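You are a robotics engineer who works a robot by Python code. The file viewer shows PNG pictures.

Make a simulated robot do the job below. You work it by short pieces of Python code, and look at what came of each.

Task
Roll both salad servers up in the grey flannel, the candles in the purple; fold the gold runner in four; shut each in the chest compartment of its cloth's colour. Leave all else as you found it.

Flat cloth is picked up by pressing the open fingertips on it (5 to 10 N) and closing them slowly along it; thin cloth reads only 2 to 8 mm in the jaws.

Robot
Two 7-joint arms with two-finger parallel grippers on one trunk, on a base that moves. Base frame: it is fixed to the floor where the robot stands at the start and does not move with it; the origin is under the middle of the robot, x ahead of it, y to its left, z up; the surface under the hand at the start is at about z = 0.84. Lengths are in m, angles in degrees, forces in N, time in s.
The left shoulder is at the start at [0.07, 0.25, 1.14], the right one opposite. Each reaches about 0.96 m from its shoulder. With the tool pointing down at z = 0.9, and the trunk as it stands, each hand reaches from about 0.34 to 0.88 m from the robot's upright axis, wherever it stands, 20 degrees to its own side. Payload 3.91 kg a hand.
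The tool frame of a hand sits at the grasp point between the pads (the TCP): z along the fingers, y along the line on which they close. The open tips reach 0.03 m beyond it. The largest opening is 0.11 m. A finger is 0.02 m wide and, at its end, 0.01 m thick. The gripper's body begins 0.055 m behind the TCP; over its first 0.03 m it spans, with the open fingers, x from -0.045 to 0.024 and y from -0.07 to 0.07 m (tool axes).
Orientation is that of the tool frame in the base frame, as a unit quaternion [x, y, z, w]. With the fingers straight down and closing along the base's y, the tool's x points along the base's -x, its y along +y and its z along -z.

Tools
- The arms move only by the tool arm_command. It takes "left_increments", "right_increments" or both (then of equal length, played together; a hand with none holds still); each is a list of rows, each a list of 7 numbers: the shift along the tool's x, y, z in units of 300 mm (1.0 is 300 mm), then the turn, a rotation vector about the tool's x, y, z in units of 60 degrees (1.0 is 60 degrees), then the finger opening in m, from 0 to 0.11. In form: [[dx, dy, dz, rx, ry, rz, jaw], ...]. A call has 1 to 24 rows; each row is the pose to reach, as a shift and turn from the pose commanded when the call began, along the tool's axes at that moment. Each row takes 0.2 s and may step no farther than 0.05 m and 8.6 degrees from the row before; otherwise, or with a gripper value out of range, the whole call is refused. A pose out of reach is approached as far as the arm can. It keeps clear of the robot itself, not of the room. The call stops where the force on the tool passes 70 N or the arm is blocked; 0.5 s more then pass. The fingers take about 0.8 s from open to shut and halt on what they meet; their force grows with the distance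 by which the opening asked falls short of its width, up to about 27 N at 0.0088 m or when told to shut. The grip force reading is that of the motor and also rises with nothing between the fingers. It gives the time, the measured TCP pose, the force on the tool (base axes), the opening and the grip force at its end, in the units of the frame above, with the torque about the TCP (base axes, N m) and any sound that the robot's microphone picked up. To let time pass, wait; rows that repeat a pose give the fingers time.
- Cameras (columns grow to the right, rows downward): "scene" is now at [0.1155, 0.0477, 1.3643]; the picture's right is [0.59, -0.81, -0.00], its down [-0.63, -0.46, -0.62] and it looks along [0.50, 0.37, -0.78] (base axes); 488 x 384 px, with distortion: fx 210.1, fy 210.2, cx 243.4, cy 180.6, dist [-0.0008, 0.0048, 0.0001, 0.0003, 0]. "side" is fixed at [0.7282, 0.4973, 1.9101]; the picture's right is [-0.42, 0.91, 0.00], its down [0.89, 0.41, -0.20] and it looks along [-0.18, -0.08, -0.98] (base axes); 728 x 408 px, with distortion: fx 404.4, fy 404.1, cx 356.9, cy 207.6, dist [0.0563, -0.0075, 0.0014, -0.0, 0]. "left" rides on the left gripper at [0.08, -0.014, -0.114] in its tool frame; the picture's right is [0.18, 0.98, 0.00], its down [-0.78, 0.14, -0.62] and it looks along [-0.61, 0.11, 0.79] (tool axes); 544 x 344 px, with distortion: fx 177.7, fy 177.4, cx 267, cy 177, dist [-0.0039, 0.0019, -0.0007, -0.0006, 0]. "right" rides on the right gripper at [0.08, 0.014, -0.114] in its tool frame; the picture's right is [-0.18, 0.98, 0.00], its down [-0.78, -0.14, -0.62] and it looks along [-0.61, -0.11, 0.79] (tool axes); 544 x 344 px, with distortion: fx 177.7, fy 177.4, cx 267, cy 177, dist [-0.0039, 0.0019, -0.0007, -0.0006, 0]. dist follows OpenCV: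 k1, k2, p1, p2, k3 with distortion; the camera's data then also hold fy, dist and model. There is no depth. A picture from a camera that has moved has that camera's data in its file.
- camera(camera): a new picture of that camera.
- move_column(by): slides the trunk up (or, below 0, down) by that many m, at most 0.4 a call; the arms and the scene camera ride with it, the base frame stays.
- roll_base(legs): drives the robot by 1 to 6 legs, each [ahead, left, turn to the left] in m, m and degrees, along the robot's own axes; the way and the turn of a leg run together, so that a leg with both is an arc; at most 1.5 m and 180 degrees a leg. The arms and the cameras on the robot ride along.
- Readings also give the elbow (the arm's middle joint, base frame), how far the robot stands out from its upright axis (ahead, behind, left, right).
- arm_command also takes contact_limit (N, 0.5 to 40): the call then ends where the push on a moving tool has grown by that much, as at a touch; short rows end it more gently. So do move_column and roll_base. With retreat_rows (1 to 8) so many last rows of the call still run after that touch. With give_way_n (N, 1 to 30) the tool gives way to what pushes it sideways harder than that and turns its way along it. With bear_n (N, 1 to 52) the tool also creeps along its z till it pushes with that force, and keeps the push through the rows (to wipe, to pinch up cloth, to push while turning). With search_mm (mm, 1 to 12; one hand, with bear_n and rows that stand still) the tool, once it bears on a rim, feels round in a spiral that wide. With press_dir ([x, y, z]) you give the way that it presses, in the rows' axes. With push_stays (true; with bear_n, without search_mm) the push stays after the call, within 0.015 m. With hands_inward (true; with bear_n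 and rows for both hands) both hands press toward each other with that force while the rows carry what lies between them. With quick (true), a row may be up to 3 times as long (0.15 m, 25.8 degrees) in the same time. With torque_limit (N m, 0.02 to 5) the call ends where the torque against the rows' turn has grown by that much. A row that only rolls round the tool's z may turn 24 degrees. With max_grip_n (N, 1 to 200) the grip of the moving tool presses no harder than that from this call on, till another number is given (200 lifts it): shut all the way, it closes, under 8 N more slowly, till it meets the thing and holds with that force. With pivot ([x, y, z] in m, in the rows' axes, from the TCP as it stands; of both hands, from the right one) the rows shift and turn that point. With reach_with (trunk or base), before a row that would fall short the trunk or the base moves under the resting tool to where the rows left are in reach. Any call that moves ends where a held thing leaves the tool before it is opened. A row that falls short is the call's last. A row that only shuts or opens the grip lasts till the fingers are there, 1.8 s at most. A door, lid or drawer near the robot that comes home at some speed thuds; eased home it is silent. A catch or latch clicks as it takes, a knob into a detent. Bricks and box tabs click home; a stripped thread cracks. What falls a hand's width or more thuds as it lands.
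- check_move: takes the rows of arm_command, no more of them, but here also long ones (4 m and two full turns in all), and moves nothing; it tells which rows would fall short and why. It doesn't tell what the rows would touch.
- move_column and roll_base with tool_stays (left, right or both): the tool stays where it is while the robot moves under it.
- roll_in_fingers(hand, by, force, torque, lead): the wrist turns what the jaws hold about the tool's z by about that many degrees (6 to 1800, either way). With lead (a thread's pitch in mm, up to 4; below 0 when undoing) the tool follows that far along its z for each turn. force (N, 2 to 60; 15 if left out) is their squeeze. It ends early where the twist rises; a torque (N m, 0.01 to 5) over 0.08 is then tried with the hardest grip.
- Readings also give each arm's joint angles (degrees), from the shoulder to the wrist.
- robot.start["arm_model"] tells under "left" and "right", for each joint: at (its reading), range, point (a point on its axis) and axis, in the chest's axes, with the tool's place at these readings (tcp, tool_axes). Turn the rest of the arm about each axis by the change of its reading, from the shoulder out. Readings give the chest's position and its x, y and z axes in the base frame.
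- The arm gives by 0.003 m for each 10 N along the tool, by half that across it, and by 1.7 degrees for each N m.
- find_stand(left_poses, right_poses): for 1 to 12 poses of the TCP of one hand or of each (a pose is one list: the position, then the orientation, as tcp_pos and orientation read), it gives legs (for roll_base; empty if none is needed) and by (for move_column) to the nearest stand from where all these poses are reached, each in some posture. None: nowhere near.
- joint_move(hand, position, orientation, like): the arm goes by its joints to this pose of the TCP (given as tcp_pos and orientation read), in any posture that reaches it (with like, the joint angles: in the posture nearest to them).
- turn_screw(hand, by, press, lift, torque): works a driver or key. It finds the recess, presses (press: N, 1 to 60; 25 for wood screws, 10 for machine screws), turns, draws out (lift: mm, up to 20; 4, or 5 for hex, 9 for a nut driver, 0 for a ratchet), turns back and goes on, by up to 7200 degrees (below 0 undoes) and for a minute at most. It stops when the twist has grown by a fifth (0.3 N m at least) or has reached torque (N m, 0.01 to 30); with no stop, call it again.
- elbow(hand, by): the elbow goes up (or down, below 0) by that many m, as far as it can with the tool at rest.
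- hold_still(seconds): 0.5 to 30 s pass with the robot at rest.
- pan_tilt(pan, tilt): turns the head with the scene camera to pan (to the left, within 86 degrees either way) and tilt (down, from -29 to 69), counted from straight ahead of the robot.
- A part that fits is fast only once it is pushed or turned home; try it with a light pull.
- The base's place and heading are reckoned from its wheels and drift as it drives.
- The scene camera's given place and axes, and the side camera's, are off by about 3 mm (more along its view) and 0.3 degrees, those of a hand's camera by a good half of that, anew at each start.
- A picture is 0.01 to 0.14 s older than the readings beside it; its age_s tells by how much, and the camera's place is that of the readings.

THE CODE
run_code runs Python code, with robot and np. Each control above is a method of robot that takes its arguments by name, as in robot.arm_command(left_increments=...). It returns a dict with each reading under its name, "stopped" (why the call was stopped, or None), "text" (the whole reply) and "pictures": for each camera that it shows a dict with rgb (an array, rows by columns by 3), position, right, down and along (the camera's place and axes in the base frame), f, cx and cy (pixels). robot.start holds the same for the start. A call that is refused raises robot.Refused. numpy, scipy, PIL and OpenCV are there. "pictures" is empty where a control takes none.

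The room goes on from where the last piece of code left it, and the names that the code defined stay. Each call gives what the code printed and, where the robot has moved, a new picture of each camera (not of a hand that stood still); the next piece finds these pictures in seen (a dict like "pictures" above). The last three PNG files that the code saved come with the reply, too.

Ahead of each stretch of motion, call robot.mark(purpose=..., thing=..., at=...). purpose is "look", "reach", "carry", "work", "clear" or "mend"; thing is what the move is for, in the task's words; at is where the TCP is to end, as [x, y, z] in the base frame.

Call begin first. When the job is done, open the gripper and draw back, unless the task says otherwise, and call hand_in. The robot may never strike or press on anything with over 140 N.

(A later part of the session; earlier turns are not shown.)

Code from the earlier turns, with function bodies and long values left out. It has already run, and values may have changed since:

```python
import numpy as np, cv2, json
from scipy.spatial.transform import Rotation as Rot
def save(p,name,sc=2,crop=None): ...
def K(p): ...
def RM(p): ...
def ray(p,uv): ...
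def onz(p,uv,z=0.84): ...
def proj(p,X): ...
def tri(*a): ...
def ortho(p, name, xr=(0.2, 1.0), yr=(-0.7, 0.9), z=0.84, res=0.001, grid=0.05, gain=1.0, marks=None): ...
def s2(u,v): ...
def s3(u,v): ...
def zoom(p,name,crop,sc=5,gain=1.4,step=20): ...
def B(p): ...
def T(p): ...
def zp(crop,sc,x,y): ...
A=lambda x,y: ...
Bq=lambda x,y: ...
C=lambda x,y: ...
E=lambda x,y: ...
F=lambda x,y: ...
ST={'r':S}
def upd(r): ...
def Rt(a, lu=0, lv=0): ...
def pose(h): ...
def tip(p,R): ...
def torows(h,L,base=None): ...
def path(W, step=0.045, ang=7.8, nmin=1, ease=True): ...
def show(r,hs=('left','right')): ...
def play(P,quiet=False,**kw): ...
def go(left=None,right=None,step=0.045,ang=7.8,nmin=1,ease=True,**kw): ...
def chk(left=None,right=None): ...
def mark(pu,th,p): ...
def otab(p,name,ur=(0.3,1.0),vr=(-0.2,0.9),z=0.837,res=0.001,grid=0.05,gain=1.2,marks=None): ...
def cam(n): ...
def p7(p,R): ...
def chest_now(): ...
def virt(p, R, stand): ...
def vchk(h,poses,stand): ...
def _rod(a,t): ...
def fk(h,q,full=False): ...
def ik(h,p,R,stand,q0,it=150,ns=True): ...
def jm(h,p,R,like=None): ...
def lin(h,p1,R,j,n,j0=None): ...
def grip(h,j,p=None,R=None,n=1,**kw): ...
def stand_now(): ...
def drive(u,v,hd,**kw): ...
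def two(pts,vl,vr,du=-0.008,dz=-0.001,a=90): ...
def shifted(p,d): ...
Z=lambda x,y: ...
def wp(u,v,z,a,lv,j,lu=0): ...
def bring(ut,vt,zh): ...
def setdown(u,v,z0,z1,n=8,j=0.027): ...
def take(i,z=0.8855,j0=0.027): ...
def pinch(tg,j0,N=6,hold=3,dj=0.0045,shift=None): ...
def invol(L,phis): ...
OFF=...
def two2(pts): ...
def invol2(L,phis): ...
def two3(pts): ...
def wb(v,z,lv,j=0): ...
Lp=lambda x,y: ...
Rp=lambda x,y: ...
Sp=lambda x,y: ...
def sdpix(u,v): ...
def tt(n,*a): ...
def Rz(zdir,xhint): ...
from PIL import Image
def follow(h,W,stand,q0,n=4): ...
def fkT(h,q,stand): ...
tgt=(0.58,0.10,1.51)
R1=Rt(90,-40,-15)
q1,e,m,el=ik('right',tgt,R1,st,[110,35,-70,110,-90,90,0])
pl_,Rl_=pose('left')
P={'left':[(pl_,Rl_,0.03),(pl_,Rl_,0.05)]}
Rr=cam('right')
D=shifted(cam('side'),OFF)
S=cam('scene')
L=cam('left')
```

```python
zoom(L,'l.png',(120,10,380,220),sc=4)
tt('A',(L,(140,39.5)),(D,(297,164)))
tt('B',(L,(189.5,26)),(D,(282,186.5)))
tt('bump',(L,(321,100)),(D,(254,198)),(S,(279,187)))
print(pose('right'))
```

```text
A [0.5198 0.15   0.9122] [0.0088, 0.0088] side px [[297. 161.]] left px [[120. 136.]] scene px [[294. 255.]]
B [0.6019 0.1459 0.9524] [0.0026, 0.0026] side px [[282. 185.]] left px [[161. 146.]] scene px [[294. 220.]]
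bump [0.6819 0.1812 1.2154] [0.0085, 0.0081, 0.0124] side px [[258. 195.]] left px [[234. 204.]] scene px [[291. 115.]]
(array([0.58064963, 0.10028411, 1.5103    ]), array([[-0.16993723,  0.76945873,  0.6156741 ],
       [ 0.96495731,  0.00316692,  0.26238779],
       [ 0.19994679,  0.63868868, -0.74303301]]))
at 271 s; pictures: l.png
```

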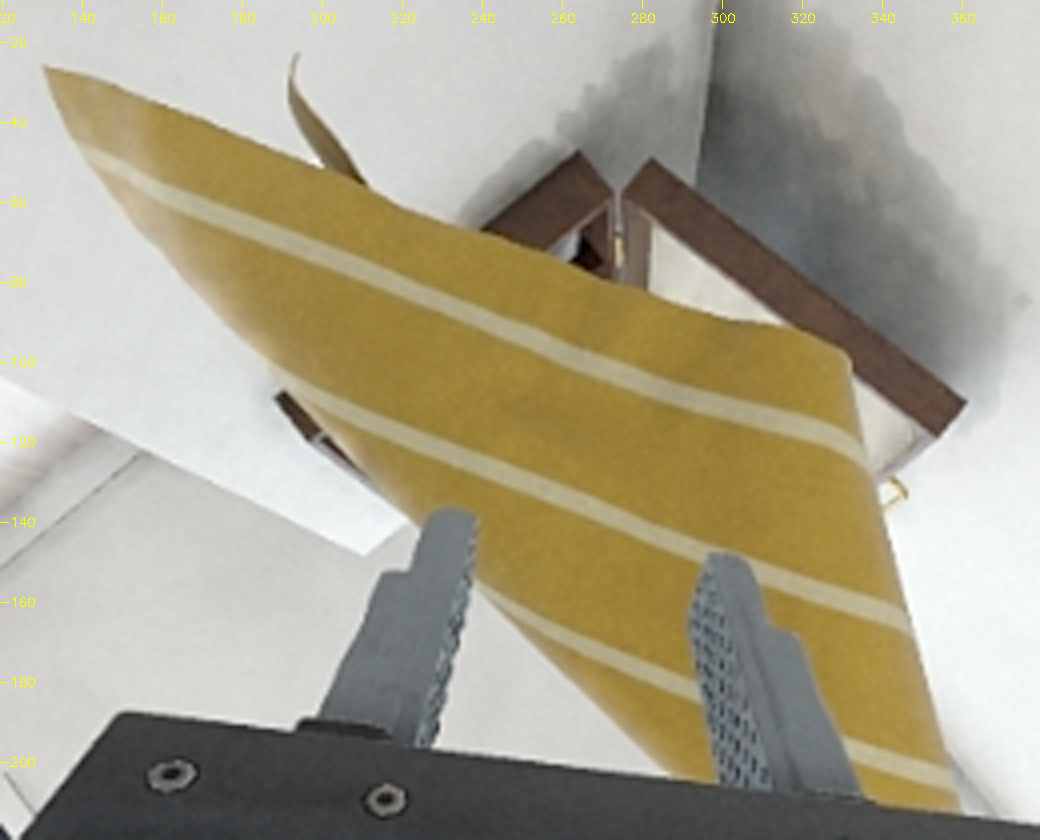

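```python
D=shifted(cam('side'),OFF);S=cam('scene');L=cam('left')
zoom(L,'l.png',(120,10,260,100),sc=7)
zoom(D,'d.png',(240,140,320,210),sc=10,step=10)
st=stand_now();print(st)
qL=ST['r']['left_joint angles']
hd=np.radians(-85);pt=np.radians(20);zl=np.array([np.cos(hd)*np.cos(pt),np.sin(hd)*np.cos(pt),-np.sin(pt)]);Rl=Rz(zl,[0,0,-1])
pl_,Rl_=pose('left')
q=follow('left',[(pl_,Rl_),((0.595,0.235,0.995),Rl),((0.602,0.15,0.967),Rl),((0.6,0.45,1.1),Rt(90,-20,45)),((0.5,0.52,1.25),Rt(90,-35,15)),((0.85,0.52,0.95),Rt(90,-35,15)),((0.52,0.52,0.88),Rt(90,-50,15))],st,qL)
```

```text
(np.float64(0.0479), np.float64(0.2496), -0.40000000000000036, 0.19500000000000006)
   [0.6  0.24 1.  ] [ 40.  33. -64.  96. 107. -36. -63.] 0.0 48 [0.35 0.7  1.08]
   [0.6  0.15 0.97] [ 35.  19. -57.  87.  93. -40. -59.] 0.0 42 [0.35 0.61 1.03]
   [0.6  0.45 1.1 ] [ 41.  58. -46. 113.  92. -57. -60.] 0.0 31 [0.28 0.83 1.17]
   [0.5  0.52 1.25] [ 63.  76. -47. 141.  76. -76. -31.] 0.0 3 [0.22 0.88 1.3 ]
   [0.85 0.52 0.95] [ 56.  35. -64.  64.  63. -45. -70.] 0.0 58 [0.41 0.71 1.16]
   [0.52 0.52 0.88] [  5.  59. -50. 118.  -5. -35. -16.] 0.0 26 [0.15 0.83 1.12]
at 274 s; pictures: l.png, d.png
```

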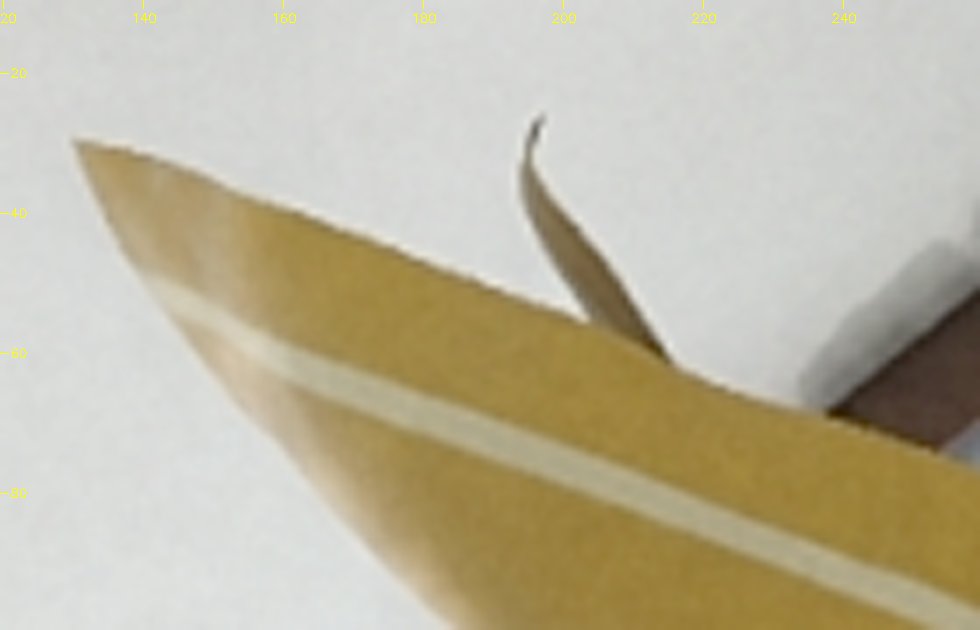

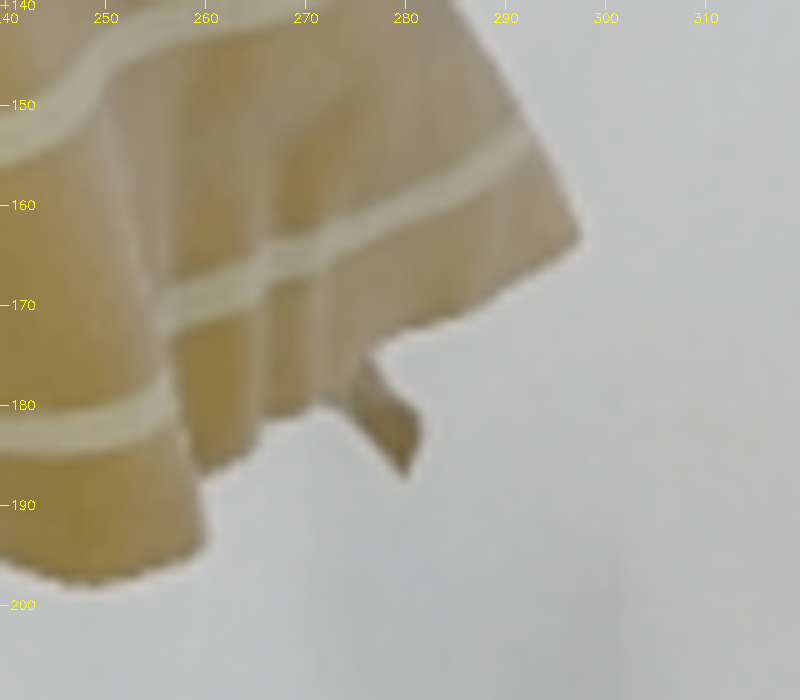

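```python
def t3(*a):
    X,e=tri(*a);return T(X),e
c2,e=t3((L,(197,26)),(D,(280,187.5)));print(c2,e)
print(t3((L,(130,29.5)),(D,(297.5,163.5))))
print(t3((L,(194,34)),(D,(282,182))))
pre=c2+np.array([-0.005,0,0.015])-0.085*zl
print(pre)
mark('reach','gold runner: second corner',c2)
r=go(left=[(pre,Rl,0.055)])
L2=cam('left');D=shifted(cam('side'),OFF);S=cam('scene')
Image.fromarray(L2['rgb']).resize((1088,688),Image.LANCZOS).save('l.png')
print(proj(L2,B(c2)))
```

```text
[0.6102 0.1466 0.9642] [0.0001, 0.0001]
(array([0.5126, 0.1433, 0.8776]), [0.0053, 0.0053])
(array([0.5971, 0.1486, 0.9741]), [0.0009, 0.0009])
[0.59823853 0.22616993 1.00827171]
left p [0.5986 0.2257 1.0085] z [ 0.08 -0.94 -0.34] az 94.5 w 0.0536 g 0.0 F [-0.  -0.2  0.6] J [50.0, 36.1, -75.5, 97.9, 115.2, -28.4, -64.0]
t 276.7 stopped None
  | left joints allow a turn about the tool's z of: [110.0, -270.0]
[[273.96919487 113.7792021 ]]
at 277 s; pictures: scene, left, side, l.png
```

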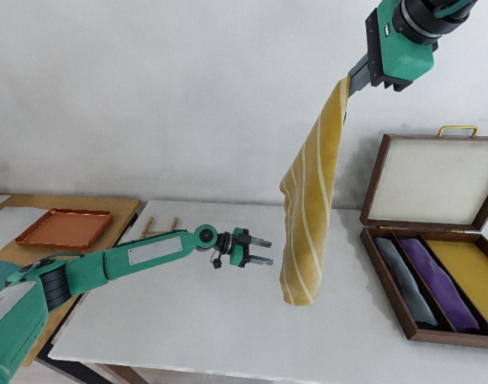

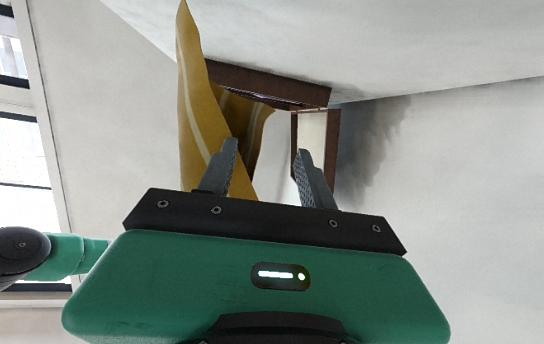

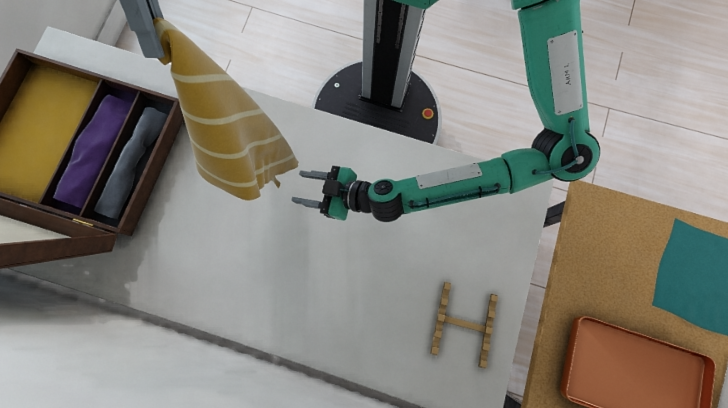

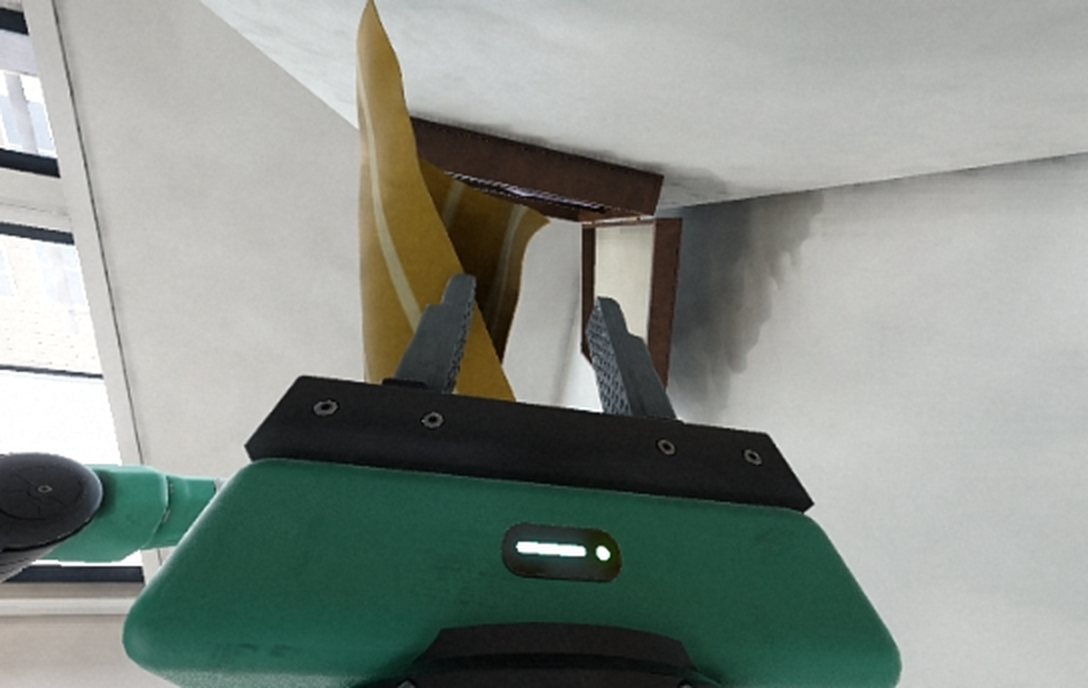

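```python
L2=cam('left');D=shifted(cam('side'),OFF)
zoom(L2,'l.png',(190,60,320,200),sc=7,gain=2.0,step=10)
zoom(D,'d.png',(240,140,330,215),sc=10,step=10)
```

```text
at 277 s; pictures: l.png, d.png
```

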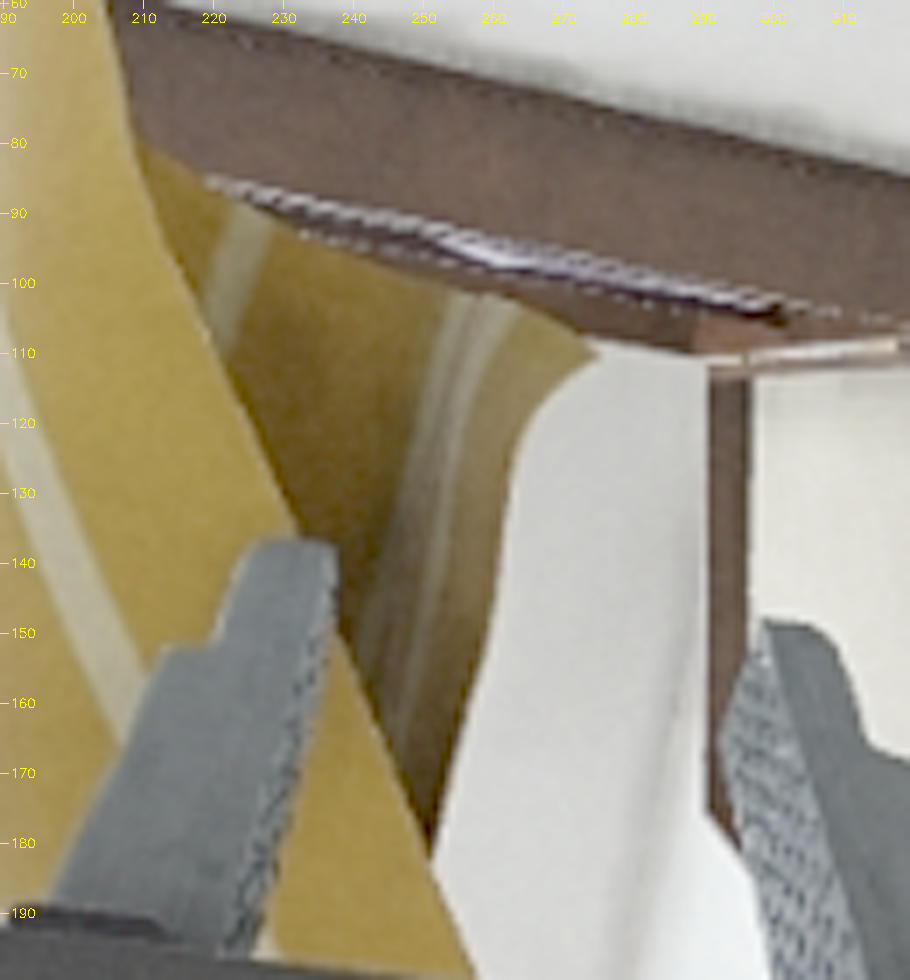

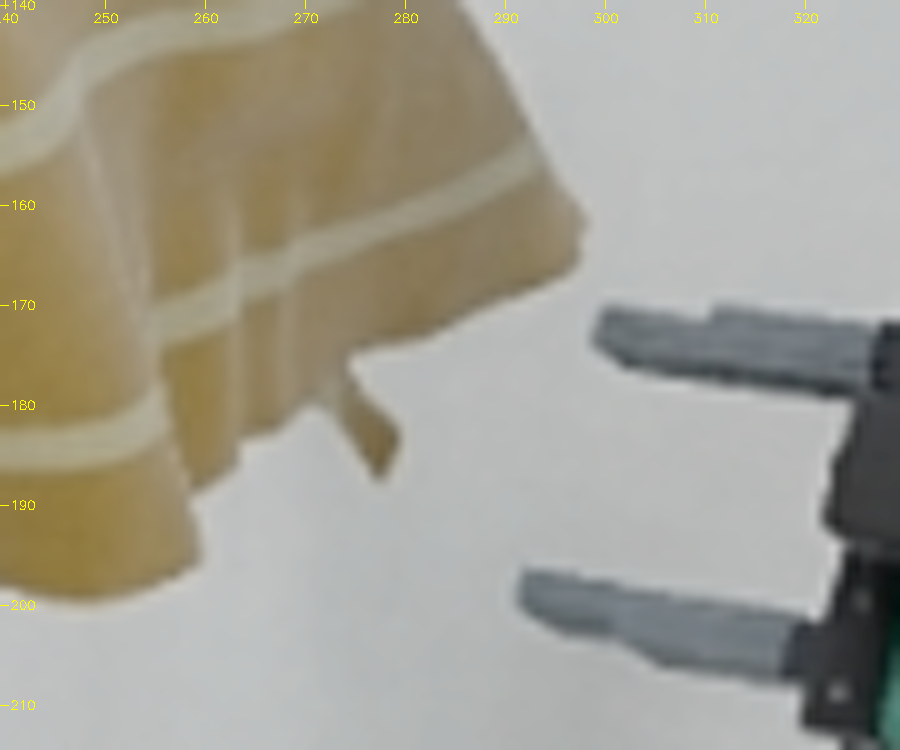

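```python
c2b,e=t3((L2,(275,110)),(D,(277.5,187.7)));print(c2b,e)
print(t3((L2,(264,122)),(D,(279.5,183))))
print('stripe end',t3((L2,(260,102)),(D,(271.5,179))))
# outer sheet edge: match side points along the edge with left-camera edge line
edgeL=[(186,0),(201,38),(208,78),(213,96),(222,114),(232,136),(251,183),(257,199)]
eL=np.array(edgeL,float);dense=np.concatenate([np.linspace(eL[i],eL[i+1],30) for i in range(len(eL)-1)])
for s in [(297,166),(290,170),(282,173.5),(274.5,175.5),(271,180),(264,184)]:
    best=min(((t3((L2,tuple(d)),(D,s)),d) for d in dense),key=lambda x:x[0][1][0]);print(s,best)
```

```text
[0.6119 0.14   0.9598] [0.0001, 0.0001]
(array([0.6016, 0.1444, 0.9749]), [0.0007, 0.0007])
stripe end (array([0.595 , 0.1165, 0.9526]), [0.0006, 0.0006])
(297, 166) ((array([0.5448, 0.1656, 0.9573]), [0.0, 0.0]), array([212.31034483,  93.51724138]))
(290, 170) ((array([0.5697, 0.1635, 0.9991]), [0.0, 0.0]), array([233.96551724, 140.86206897]))
(282, 173.5) ((array([0.5934, 0.1609, 1.0435]), [0.0001, 0.0001]), array([250.34482759, 181.37931034]))
(274.5, 175.5) ((array([0.607 , 0.1537, 1.0685]), [0.001, 0.001]), array([257., 199.]))
(271, 180) ((array([0.6132, 0.1497, 1.0694]), [0.0067, 0.0067]), array([257., 199.]))
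(264, 184) ((array([0.6209, 0.139 , 1.0736]), [0.0127, 0.0127]), array([257., 199.]))
at 277 s; pictures: none, as the robot has not moved
```

```python
pgl=np.array([0.603,0.1435,0.9725])
r=go(left=[(pgl,Rl,0.044)],nmin=5)
L3=cam('left')
r=grip('left',0.0,max_grip_n=200)
L4=cam('left')
zoom(L3,'l3.png',(170,60,350,210),sc=5,gain=1.8)
zoom(L4,'l4.png',(170,60,350,210),sc=5,gain=1.8)
```

```text
left p [0.6042 0.1432 0.973 ] z [ 0.08 -0.94 -0.34] az 95.2 w 0.0452 g 0.1 F [ 0.1 -0.   0.4] J [50.4, 24.8, -79.6, 89.2, 110.8, -23.8, -61.7]
t 279.3 stopped None
  | left joints allow a turn about the tool's z of: [110.0, -270.0]
left p [0.6041 0.1438 0.9726] z [ 0.08 -0.94 -0.34] az 95.4 w 0.0019 g 26.9 F [ 0.2 -0.1  0.4] J [50.4, 24.9, -79.5, 89.2, 110.9, -23.9, -61.7]
t 280.3 stopped None
  | left joints allow a turn about the tool's z of: [110.0, -270.0]
at 281 s; pictures: scene, left, side, l3.png, l4.png
```

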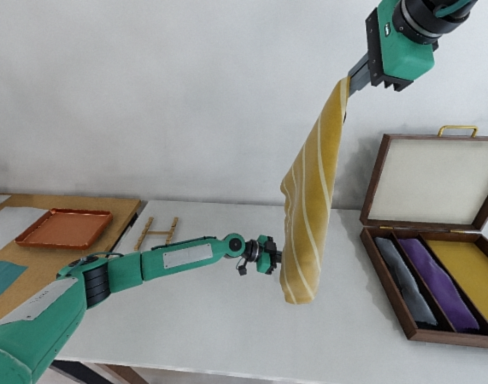

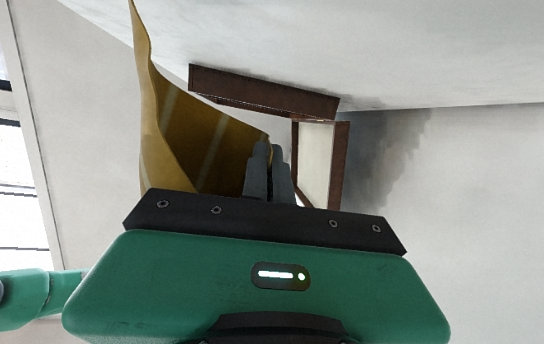

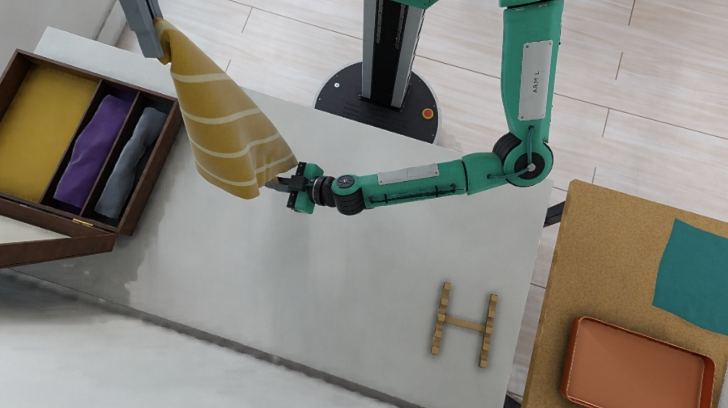

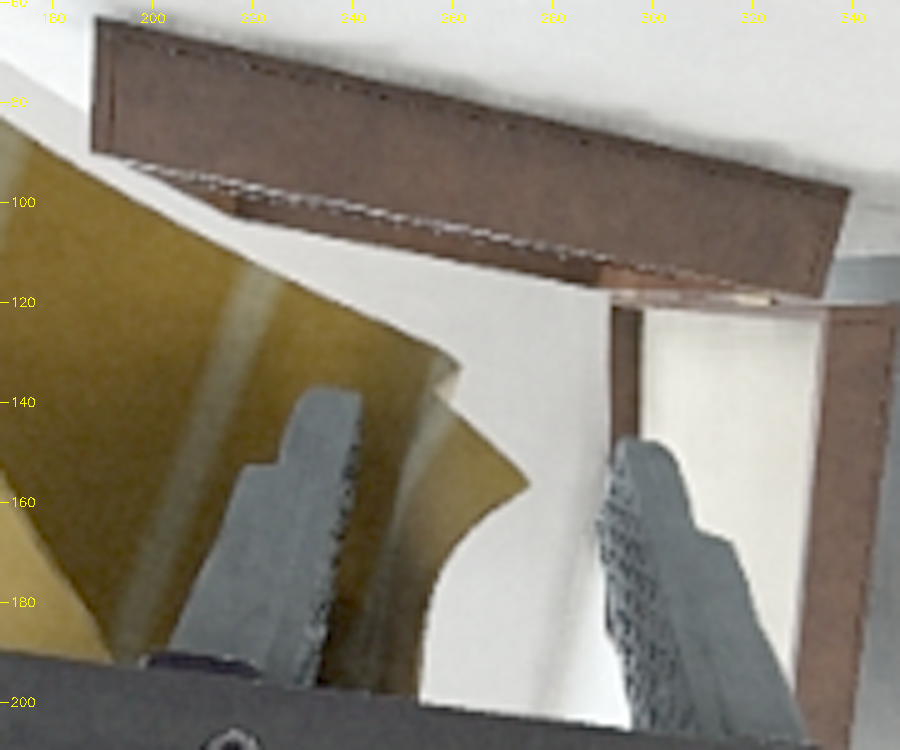

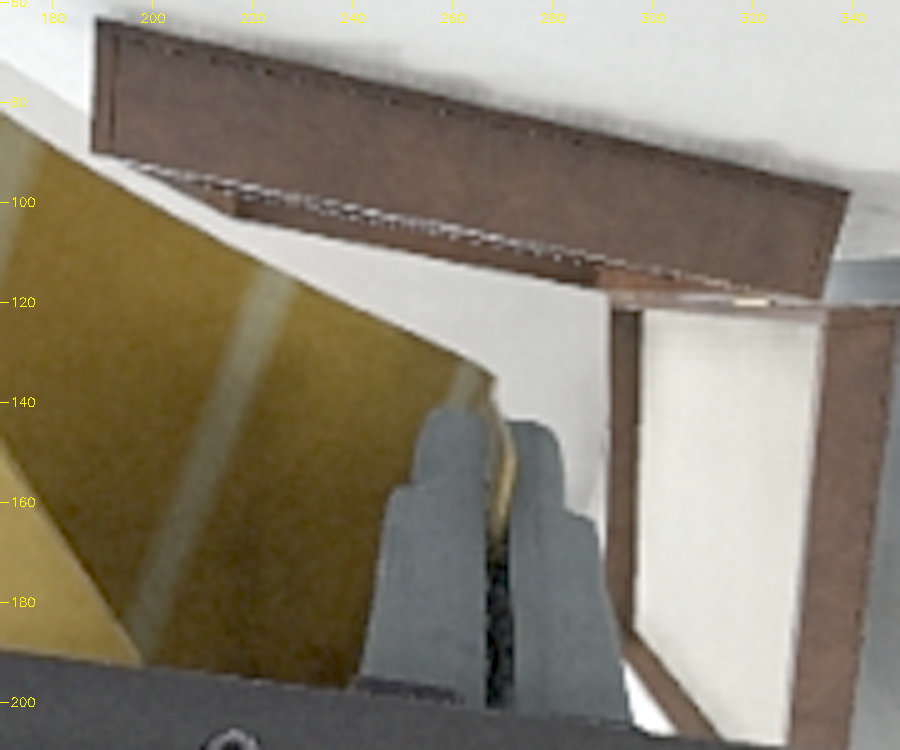

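```python
st=stand_now();qL=ST['r']['left_joint angles'];qR=ST['r']['right_joint angles']
pl_,Rl_=pose('left');pr_,Rr_=pose('right')
gL=np.array([-0.008,0,0.017]);gR=np.array([0.010,0,0.012])   # where the cloth leaves the jaws, tool axes
a0=pr_+Rr_@gR;b0=pl_+Rl_@gL;print(a0,b0,np.linalg.norm(a0-b0))
def slerp(R0,R1,t): return Rot.from_rotvec(Rot.from_matrix(R1@R0.T).as_rotvec()*t).as_matrix()@R0
a1=np.array([0.48,0.09,1.50]);RR1=Rt(145,-22,-25)
hd=np.radians(-60);pt=np.radians(35);RL1=Rz([np.cos(hd)*np.cos(pt),np.sin(hd)*np.cos(pt),-np.sin(pt)],[0,0,-1])
WL=[];WR=[]
for t in (1/3,2/3,1):
    th=np.radians(2+53*t);ph=np.radians(12);d=0.527-0.02*min(1,3*t)
    a=a0+(a1-a0)*t;b=a+d*np.array([np.sin(th)*np.cos(ph),np.sin(th)*np.sin(ph),-np.cos(th)])
    RR=slerp(Rr_,RR1,min(1,1.3*t));RL=slerp(Rl_,RL1,t)
    WL.append((b-RL@gL,RL,0.0));WR.append((a-RR@gR,RR,0.0))
follow('left',[(pl_,Rl_)]+[w[:2] for w in WL],st,qL);follow('right',[(pr_,Rr_)]+[w[:2] for w in WR],st,qR)
PP=path({'left':WL,'right':WR},0.035,6);print(len(PP['left']))
r=chk(left=PP['left'],right=PP['right'])
```

```text
[0.58616824 0.11181552 1.50311706] [0.60579674 0.12520691 0.97426948] 0.5293811189052077
   [0.71 0.16 1.02] [ 51.  18. -63.  77.  93. -38. -47.] 0.0 41 [0.42 0.6  1.1 ]
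   [0.81 0.18 1.1 ] [ 61.  13. -58.  65.  87. -46. -37.] 0.0 36 [0.47 0.57 1.15]
   [0.88 0.19 1.21] [ 75.   9. -58.  54.  83. -53. -27.] 0.0 32 [0.5  0.54 1.24]
   [0.55 0.09 1.51] [126.  49. -81. 111. -74.  81. -50.] 0.0 33 [ 0.33 -0.29  1.5 ]
   [0.52 0.09 1.51] [127.  50. -80. 111. -64.  83. -74.] 0.0 32 [ 0.32 -0.3   1.5 ]
   [0.48 0.08 1.51] [129.  52. -79. 114. -60.  85. -79.] 0.0 30 [ 0.31 -0.31  1.5 ]
13
every row is in reach
at 281 s; pictures: scene, side
```

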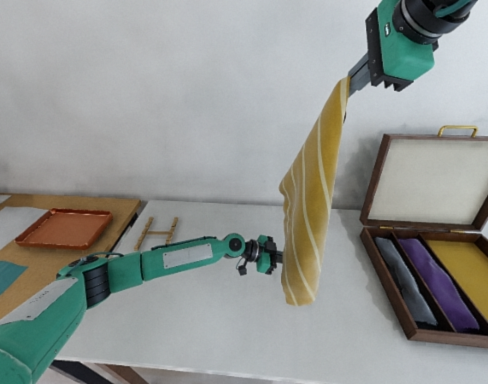

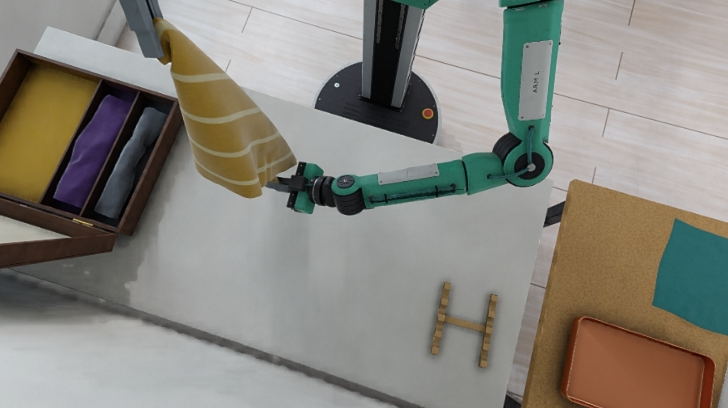

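```python
mark('work','gold runner: open it out between both hands',WL[-1][0])
r=play(PP)
S=cam('scene');Image.fromarray(S['rgb']).resize((976,768),Image.LANCZOS).save('s.png')
```

```text
left p [0.8745 0.1919 1.2129] z [ 0.41 -0.71 -0.57] az 119.8 w 0.0019 g 26.8 F [-0.4  0.   0.2] J [88.0, 14.4, -87.5, 58.5, 107.7, -38.3, -25.6]
right p [0.4837 0.0806 1.5102] z [ 0.35  0.42 -0.84] az 147.9 w 0.0027 g 27.1 F [ 0.5  1.3 -0.7] J [134.5, 52.8, -84.5, 115.0, -57.8, 82.0, -78.4]
t 285.0 stopped None
  | left joints allow a turn about the tool's z of: [140.0, -220.0]
  | right joints allow a turn about the tool's z of: [270.0, -100.0]
at 285 s; pictures: scene, right, left, side, s.png
```

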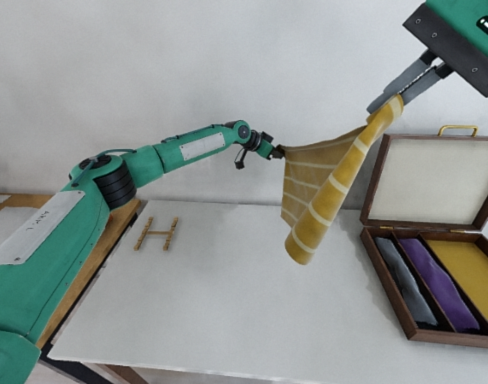

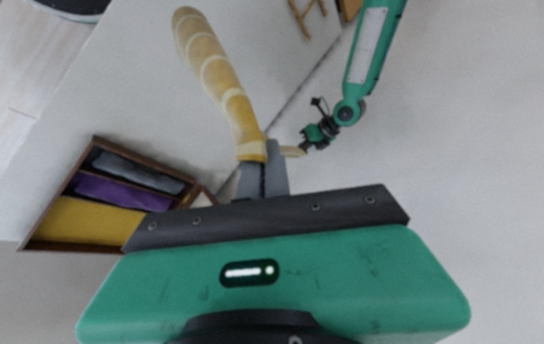

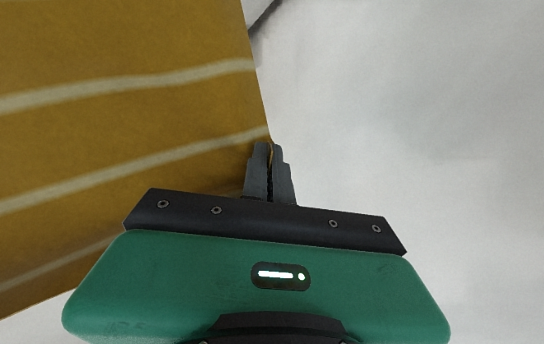

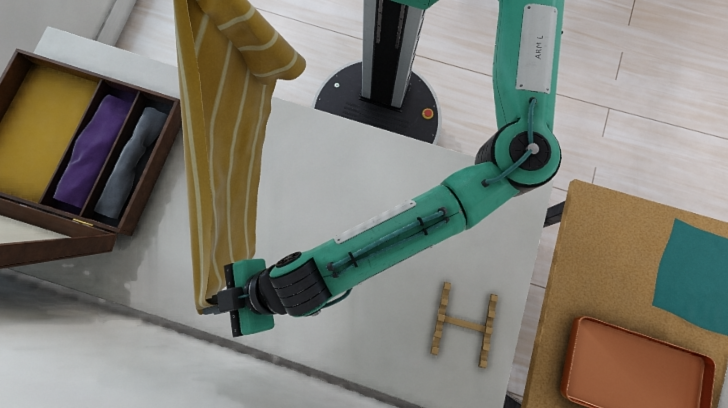

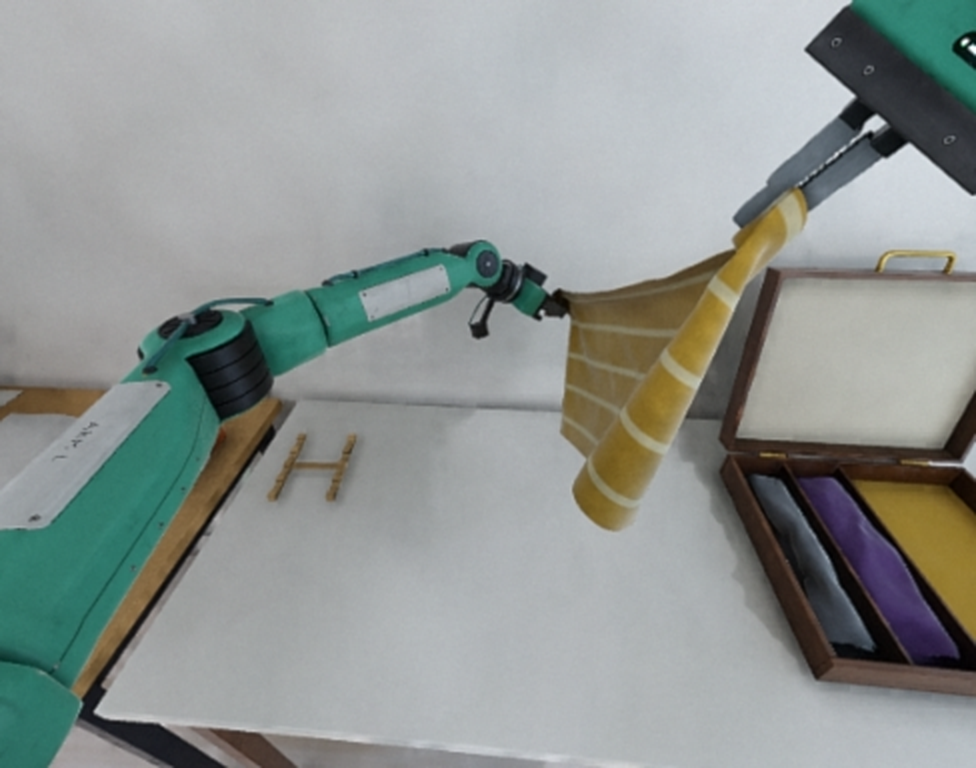

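```python
st=stand_now();qL=ST['r']['left_joint angles'];qR=ST['r']['right_joint angles']
pl_,Rl_=pose('left');pr_,Rr_=pose('right')
a0=pr_+Rr_@gR;b0=pl_+Rl_@gL;m0=(a0+b0)/2;m1=np.array([0.60,0.245,1.25])
RR1=Rt(90,-20,-40);RL1=Rt(90,-20,40)
WL=[];WR=[]
for t in (0.25,0.5,0.75,1):
    th=np.radians(55+35*t);ph=np.radians(12+78*t);d=0.507+0.01*t
    e=np.array([np.sin(th)*np.cos(ph),np.sin(th)*np.sin(ph),-np.cos(th)]);m=m0+(m1-m0)*t
    RR=slerp(Rr_,RR1,t);RL=slerp(Rl_,RL1,t)
    WL.append((m+d/2*e-RL@gL,RL,0.0));WR.append((m-d/2*e-RR@gR,RR,0.0))
follow('left',[(pl_,Rl_)]+[w[:2] for w in WL],st,qL);follow('right',[(pr_,Rr_)]+[w[:2] for w in WR],st,qR)
PP=path({'left':WL,'right':WR},0.035,6);print(len(PP['left']))
r=chk(left=PP['left'],right=PP['right'])
if 'every row' in r['text']:
    mark('work','gold runner: spread it by its long edge',WL[-1][0])
    r=play(PP)
    S=cam('scene');Image.fromarray(S['rgb']).resize((976,768),Image.LANCZOS).save('s.png')
```

```text
[0.85 0.3  1.22] [ 77.  24. -65.  67.  94. -55. -36.] 0.0 47 [0.48 0.64 1.26]
   [0.79 0.4  1.23] [ 71.  37. -56.  81.  94. -64. -44.] 0.0 51 [0.43 0.72 1.24]
   [0.7  0.47 1.24] [ 67.  52. -52.  97. 100. -69. -50.] 0.0 46 [0.36 0.8  1.25]
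   [0.6  0.52 1.26] [ 62.  67. -47. 113. 106. -70. -56.] 0.0 31 [0.27 0.86 1.27]
   [0.47 0.03 1.45] [122.  65. -78. 122. -59.  81. -71.] 0.0 22 [ 0.27 -0.36  1.44]
   [ 0.49 -0.01  1.39] [111.  74. -78. 124. -61.  77. -68.] 0.0 20 [ 0.23 -0.38  1.38]
   [ 0.54 -0.04  1.32] [ 99.  76. -78. 120. -64.  69. -66.] 0.0 24 [ 0.22 -0.39  1.35]
   [ 0.6  -0.03  1.25] [ 86.  71. -77. 112. -67.  61. -60.] 0.0 32 [ 0.26 -0.38  1.33]
15
every row is in reach
left p [0.5981 0.5214 1.2567] z [ 0.26 -0.65 -0.72] az 73.9 w 0.0019 g 27.1 F [ 0.4 -2.1  0. ] J [87.6, 73.1, -77.8, 113.8, 114.5, -60.1, -60.1]
right p [ 0.5995 -0.0271  1.253 ] z [ 0.26  0.64 -0.72] az 106.6 w 0.0027 g 26.3 F [ 0.1  2.5 -0.2] J [108.9, 71.1, -103.5, 113.5, -60.1, 53.2, -63.9]
t 290.5 stopped None
  | left joints allow a turn about the tool's z of: [110.0, -230.0]
  | right joints allow a turn about the tool's z of: [250.0, -110.0]
at 291 s; pictures: scene, right, left, side, s.png
```

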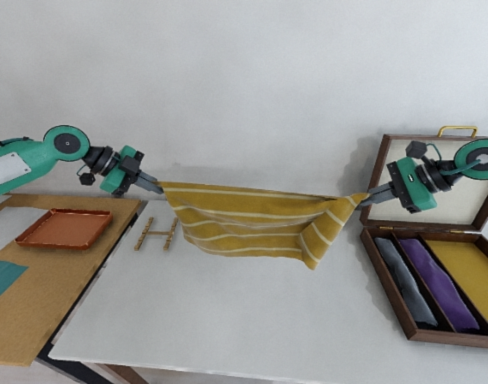

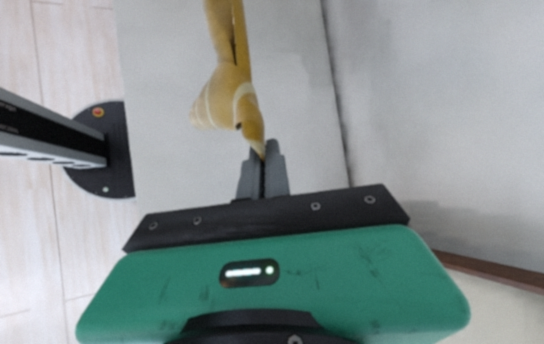

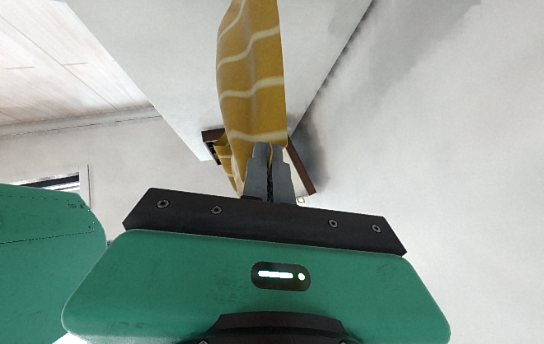

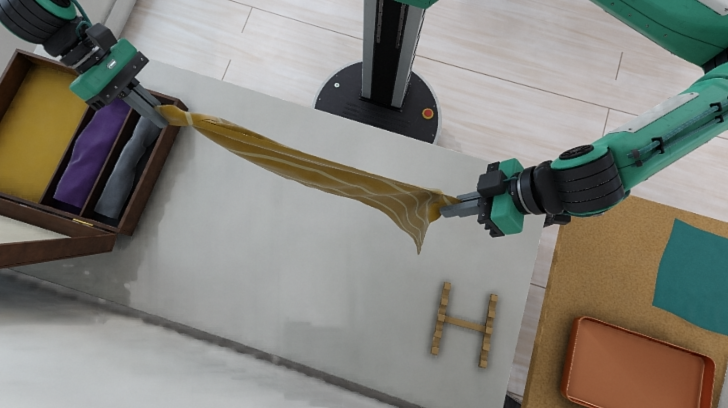

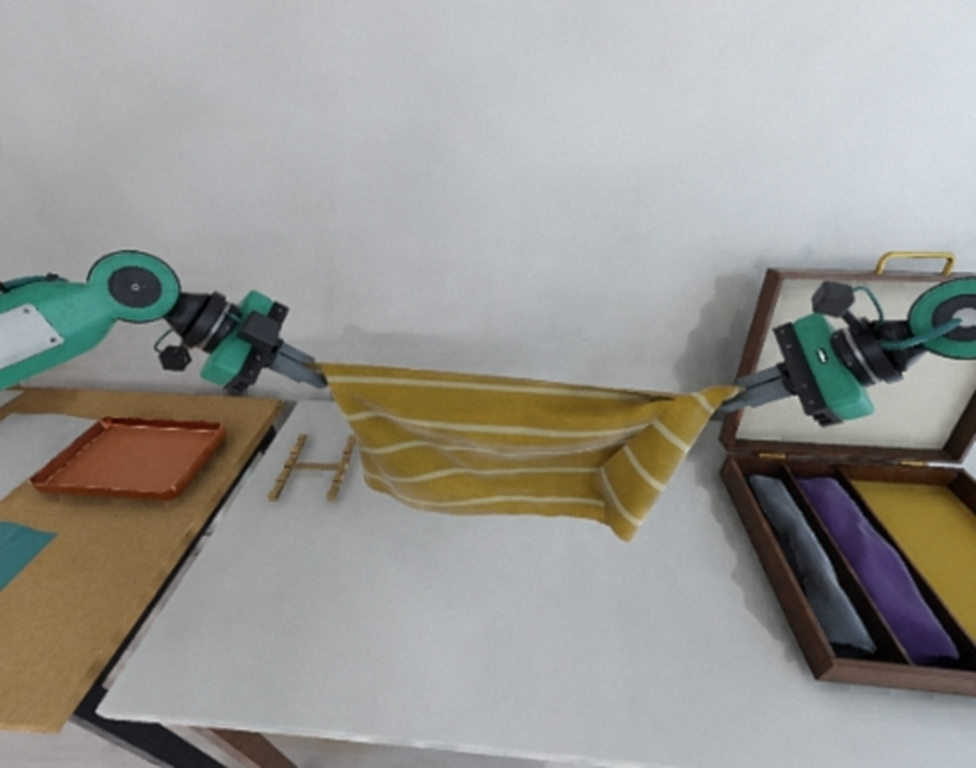

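```python
S=cam('scene');D=shifted(cam('side'),OFF);Rr=cam('right')
zoom(S,'s.png',(280,170,390,280),sc=9,gain=1.5,step=10)
zoom(D,'d.png',(130,85,260,165),sc=9,gain=1.5,step=10)
zoom(Rr,'r.png',(180,20,310,190),sc=6,gain=1.3,step=10)
```

```text
at 293 s; pictures: s.png, d.png, r.png
```

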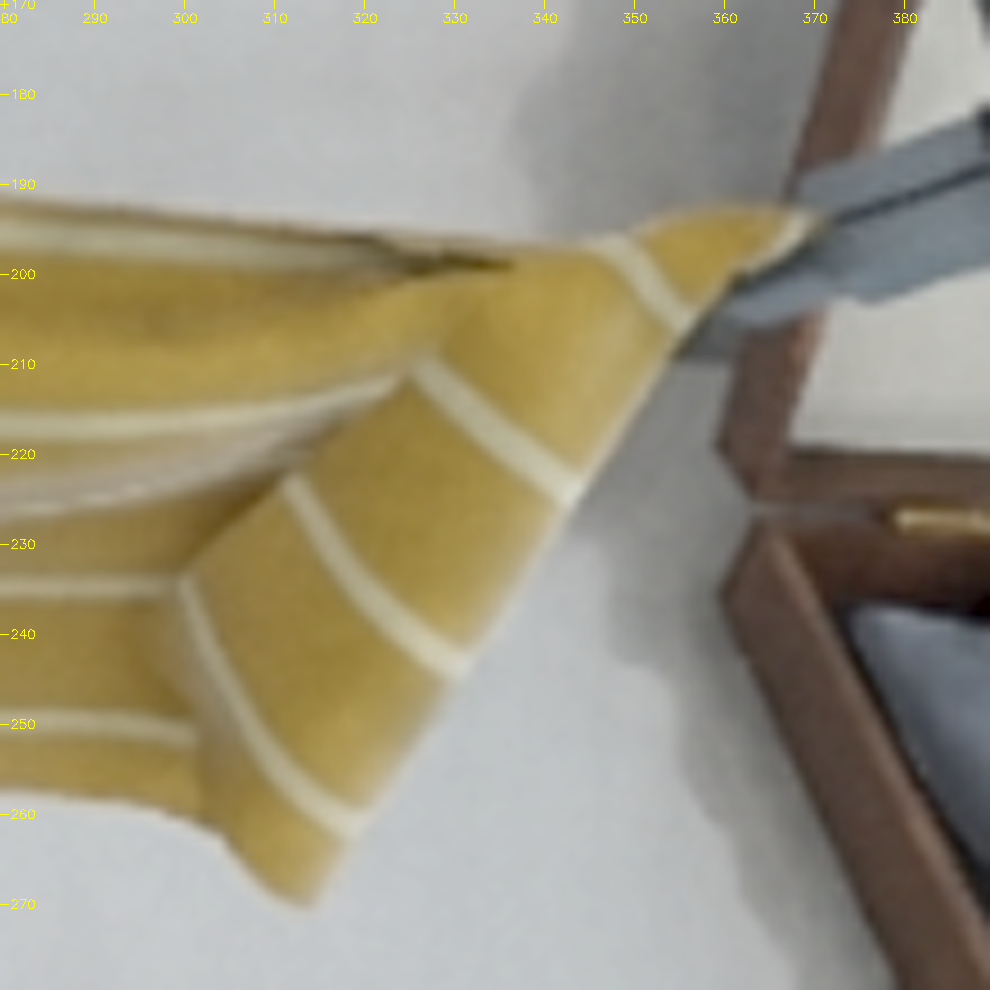

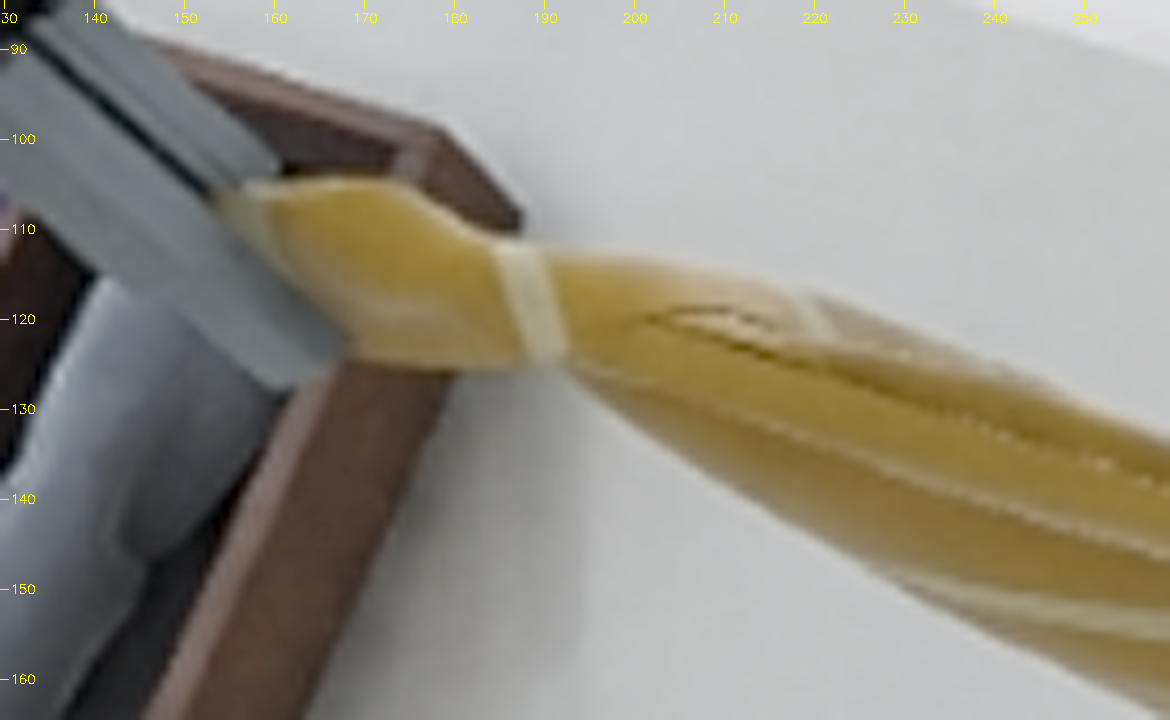

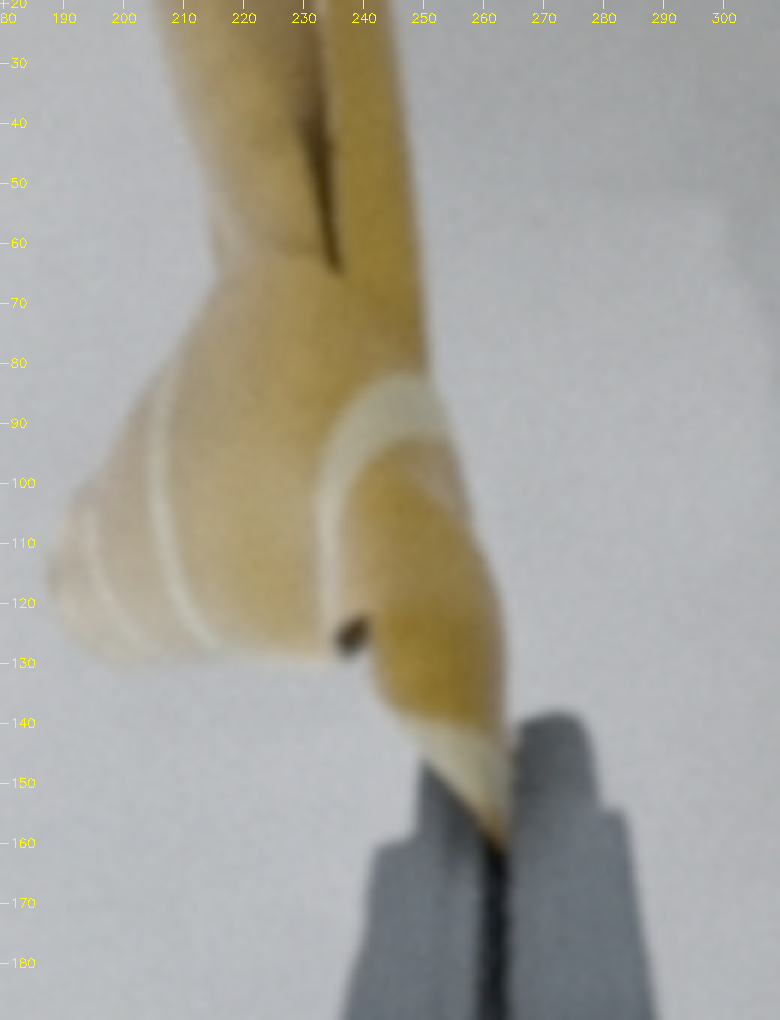

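```python
st=stand_now();qL=ST['r']['left_joint angles'];qR=ST['r']['right_joint angles']
pl_,Rl_=pose('left');pr_,Rr_=pose('right')
print(pl_+Rl_@gL,pr_+Rr_@gR)
def roll(R,a): return R@Rot.from_rotvec([0,0,np.radians(a)]).as_matrix()
vL,vR=0.502,-0.012
WL=[];WR=[]
for u,z,lu,lvL,lvR,ro in [(0.50,1.225,-12,32,-42,-45),(0.46,1.185,-10,28,-45,-85),(0.53,1.10,-15,25,-45,-100),(0.62,1.00,-18,22,-45,-105),(0.72,0.92,-20,20,-42,-105),(0.80,0.875,-20,20,-40,-105)]:
    RL=Rt(90,lu,lvL);RR=roll(Rt(90,lu,lvR),ro)
    WL.append((np.array([u,vL,z])-RL@gL,RL,0.0));WR.append((np.array([u,vR,z+0.003])-RR@gR,RR,0.0))
follow('left',[(pl_,Rl_)]+[w[:2] for w in WL],st,qL);follow('right',[(pr_,Rr_)]+[w[:2] for w in WR],st,qR)
PP=path({'left':WL,'right':WR},0.03,7.5);print(len(PP['left']))
r=robot.check_move(left_increments=torows('left',WL),right_increments=torows('right',WR));print(r['text'])
```

```text
[0.60075692 0.50430812 1.24935586] [ 0.60029865 -0.01169451  1.25030683]
   [0.5  0.52 1.23] [ 81.  79. -70. 128. 108. -68. -45.] 0.0 16 [0.21 0.88 1.33]
   [0.46 0.52 1.2 ] [ 75.  82. -69. 135. 103. -68. -41.] 0.0 9 [0.19 0.89 1.32]
   [0.53 0.52 1.11] [ 65.  74. -72. 126.  86. -61. -43.] 0.0 18 [0.24 0.88 1.29]
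   [0.62 0.52 1.01] [ 56.  62. -72. 109.  75. -56. -49.] 0.0 35 [0.29 0.84 1.23]
   [0.72 0.52 0.93] [ 53.  48. -70.  85.  73. -52. -60.] 0.0 59 [0.35 0.78 1.17]
   [0.8  0.52 0.89] [ 54.  34. -66.  61.  77. -53. -76.] 0.0 57 [0.4  0.71 1.14]
   [ 0.51 -0.03  1.23] [  85.   80.  -79.  124.  -61.   60. -101.] 0.0 20 [ 0.2  -0.39  1.33]
   [ 0.47 -0.02  1.2 ] [  67.   84.  -66.  129.  -61.   56. -144.] 0.0 15 [ 0.17 -0.4   1.32]
   [ 0.54 -0.02  1.11] [  27.   66.  -30.  119.  -79.   63. -163.] 0.0 9 [ 0.2  -0.37  1.19]
   [ 0.63 -0.02  1.02] [  26.   49.  -29.   99.  -90.   67. -172.] 0.0 0 [ 0.25 -0.3   1.1 ]
   [ 0.73 -0.02  0.94] [  38.   39.  -41.   74.  -90.   62. -172.] 0.0 0 [ 0.32 -0.24  1.09]
   [ 0.81 -0.02  0.89] [  48.   26.  -43.   46.  -90.   63. -172.] 0.0 0 [ 0.39 -0.17  1.1 ]
28
right hand would fall short: row 4, 5, 6 (row 4: joint 7 at its end (1 is at the shoulder); short by 0.05 m and 3.0 degrees; another posture of the arm reaches the last pose; with reach_with the robot looks for a place from which the rows are in reach)
at 293 s; pictures: scene, side
```

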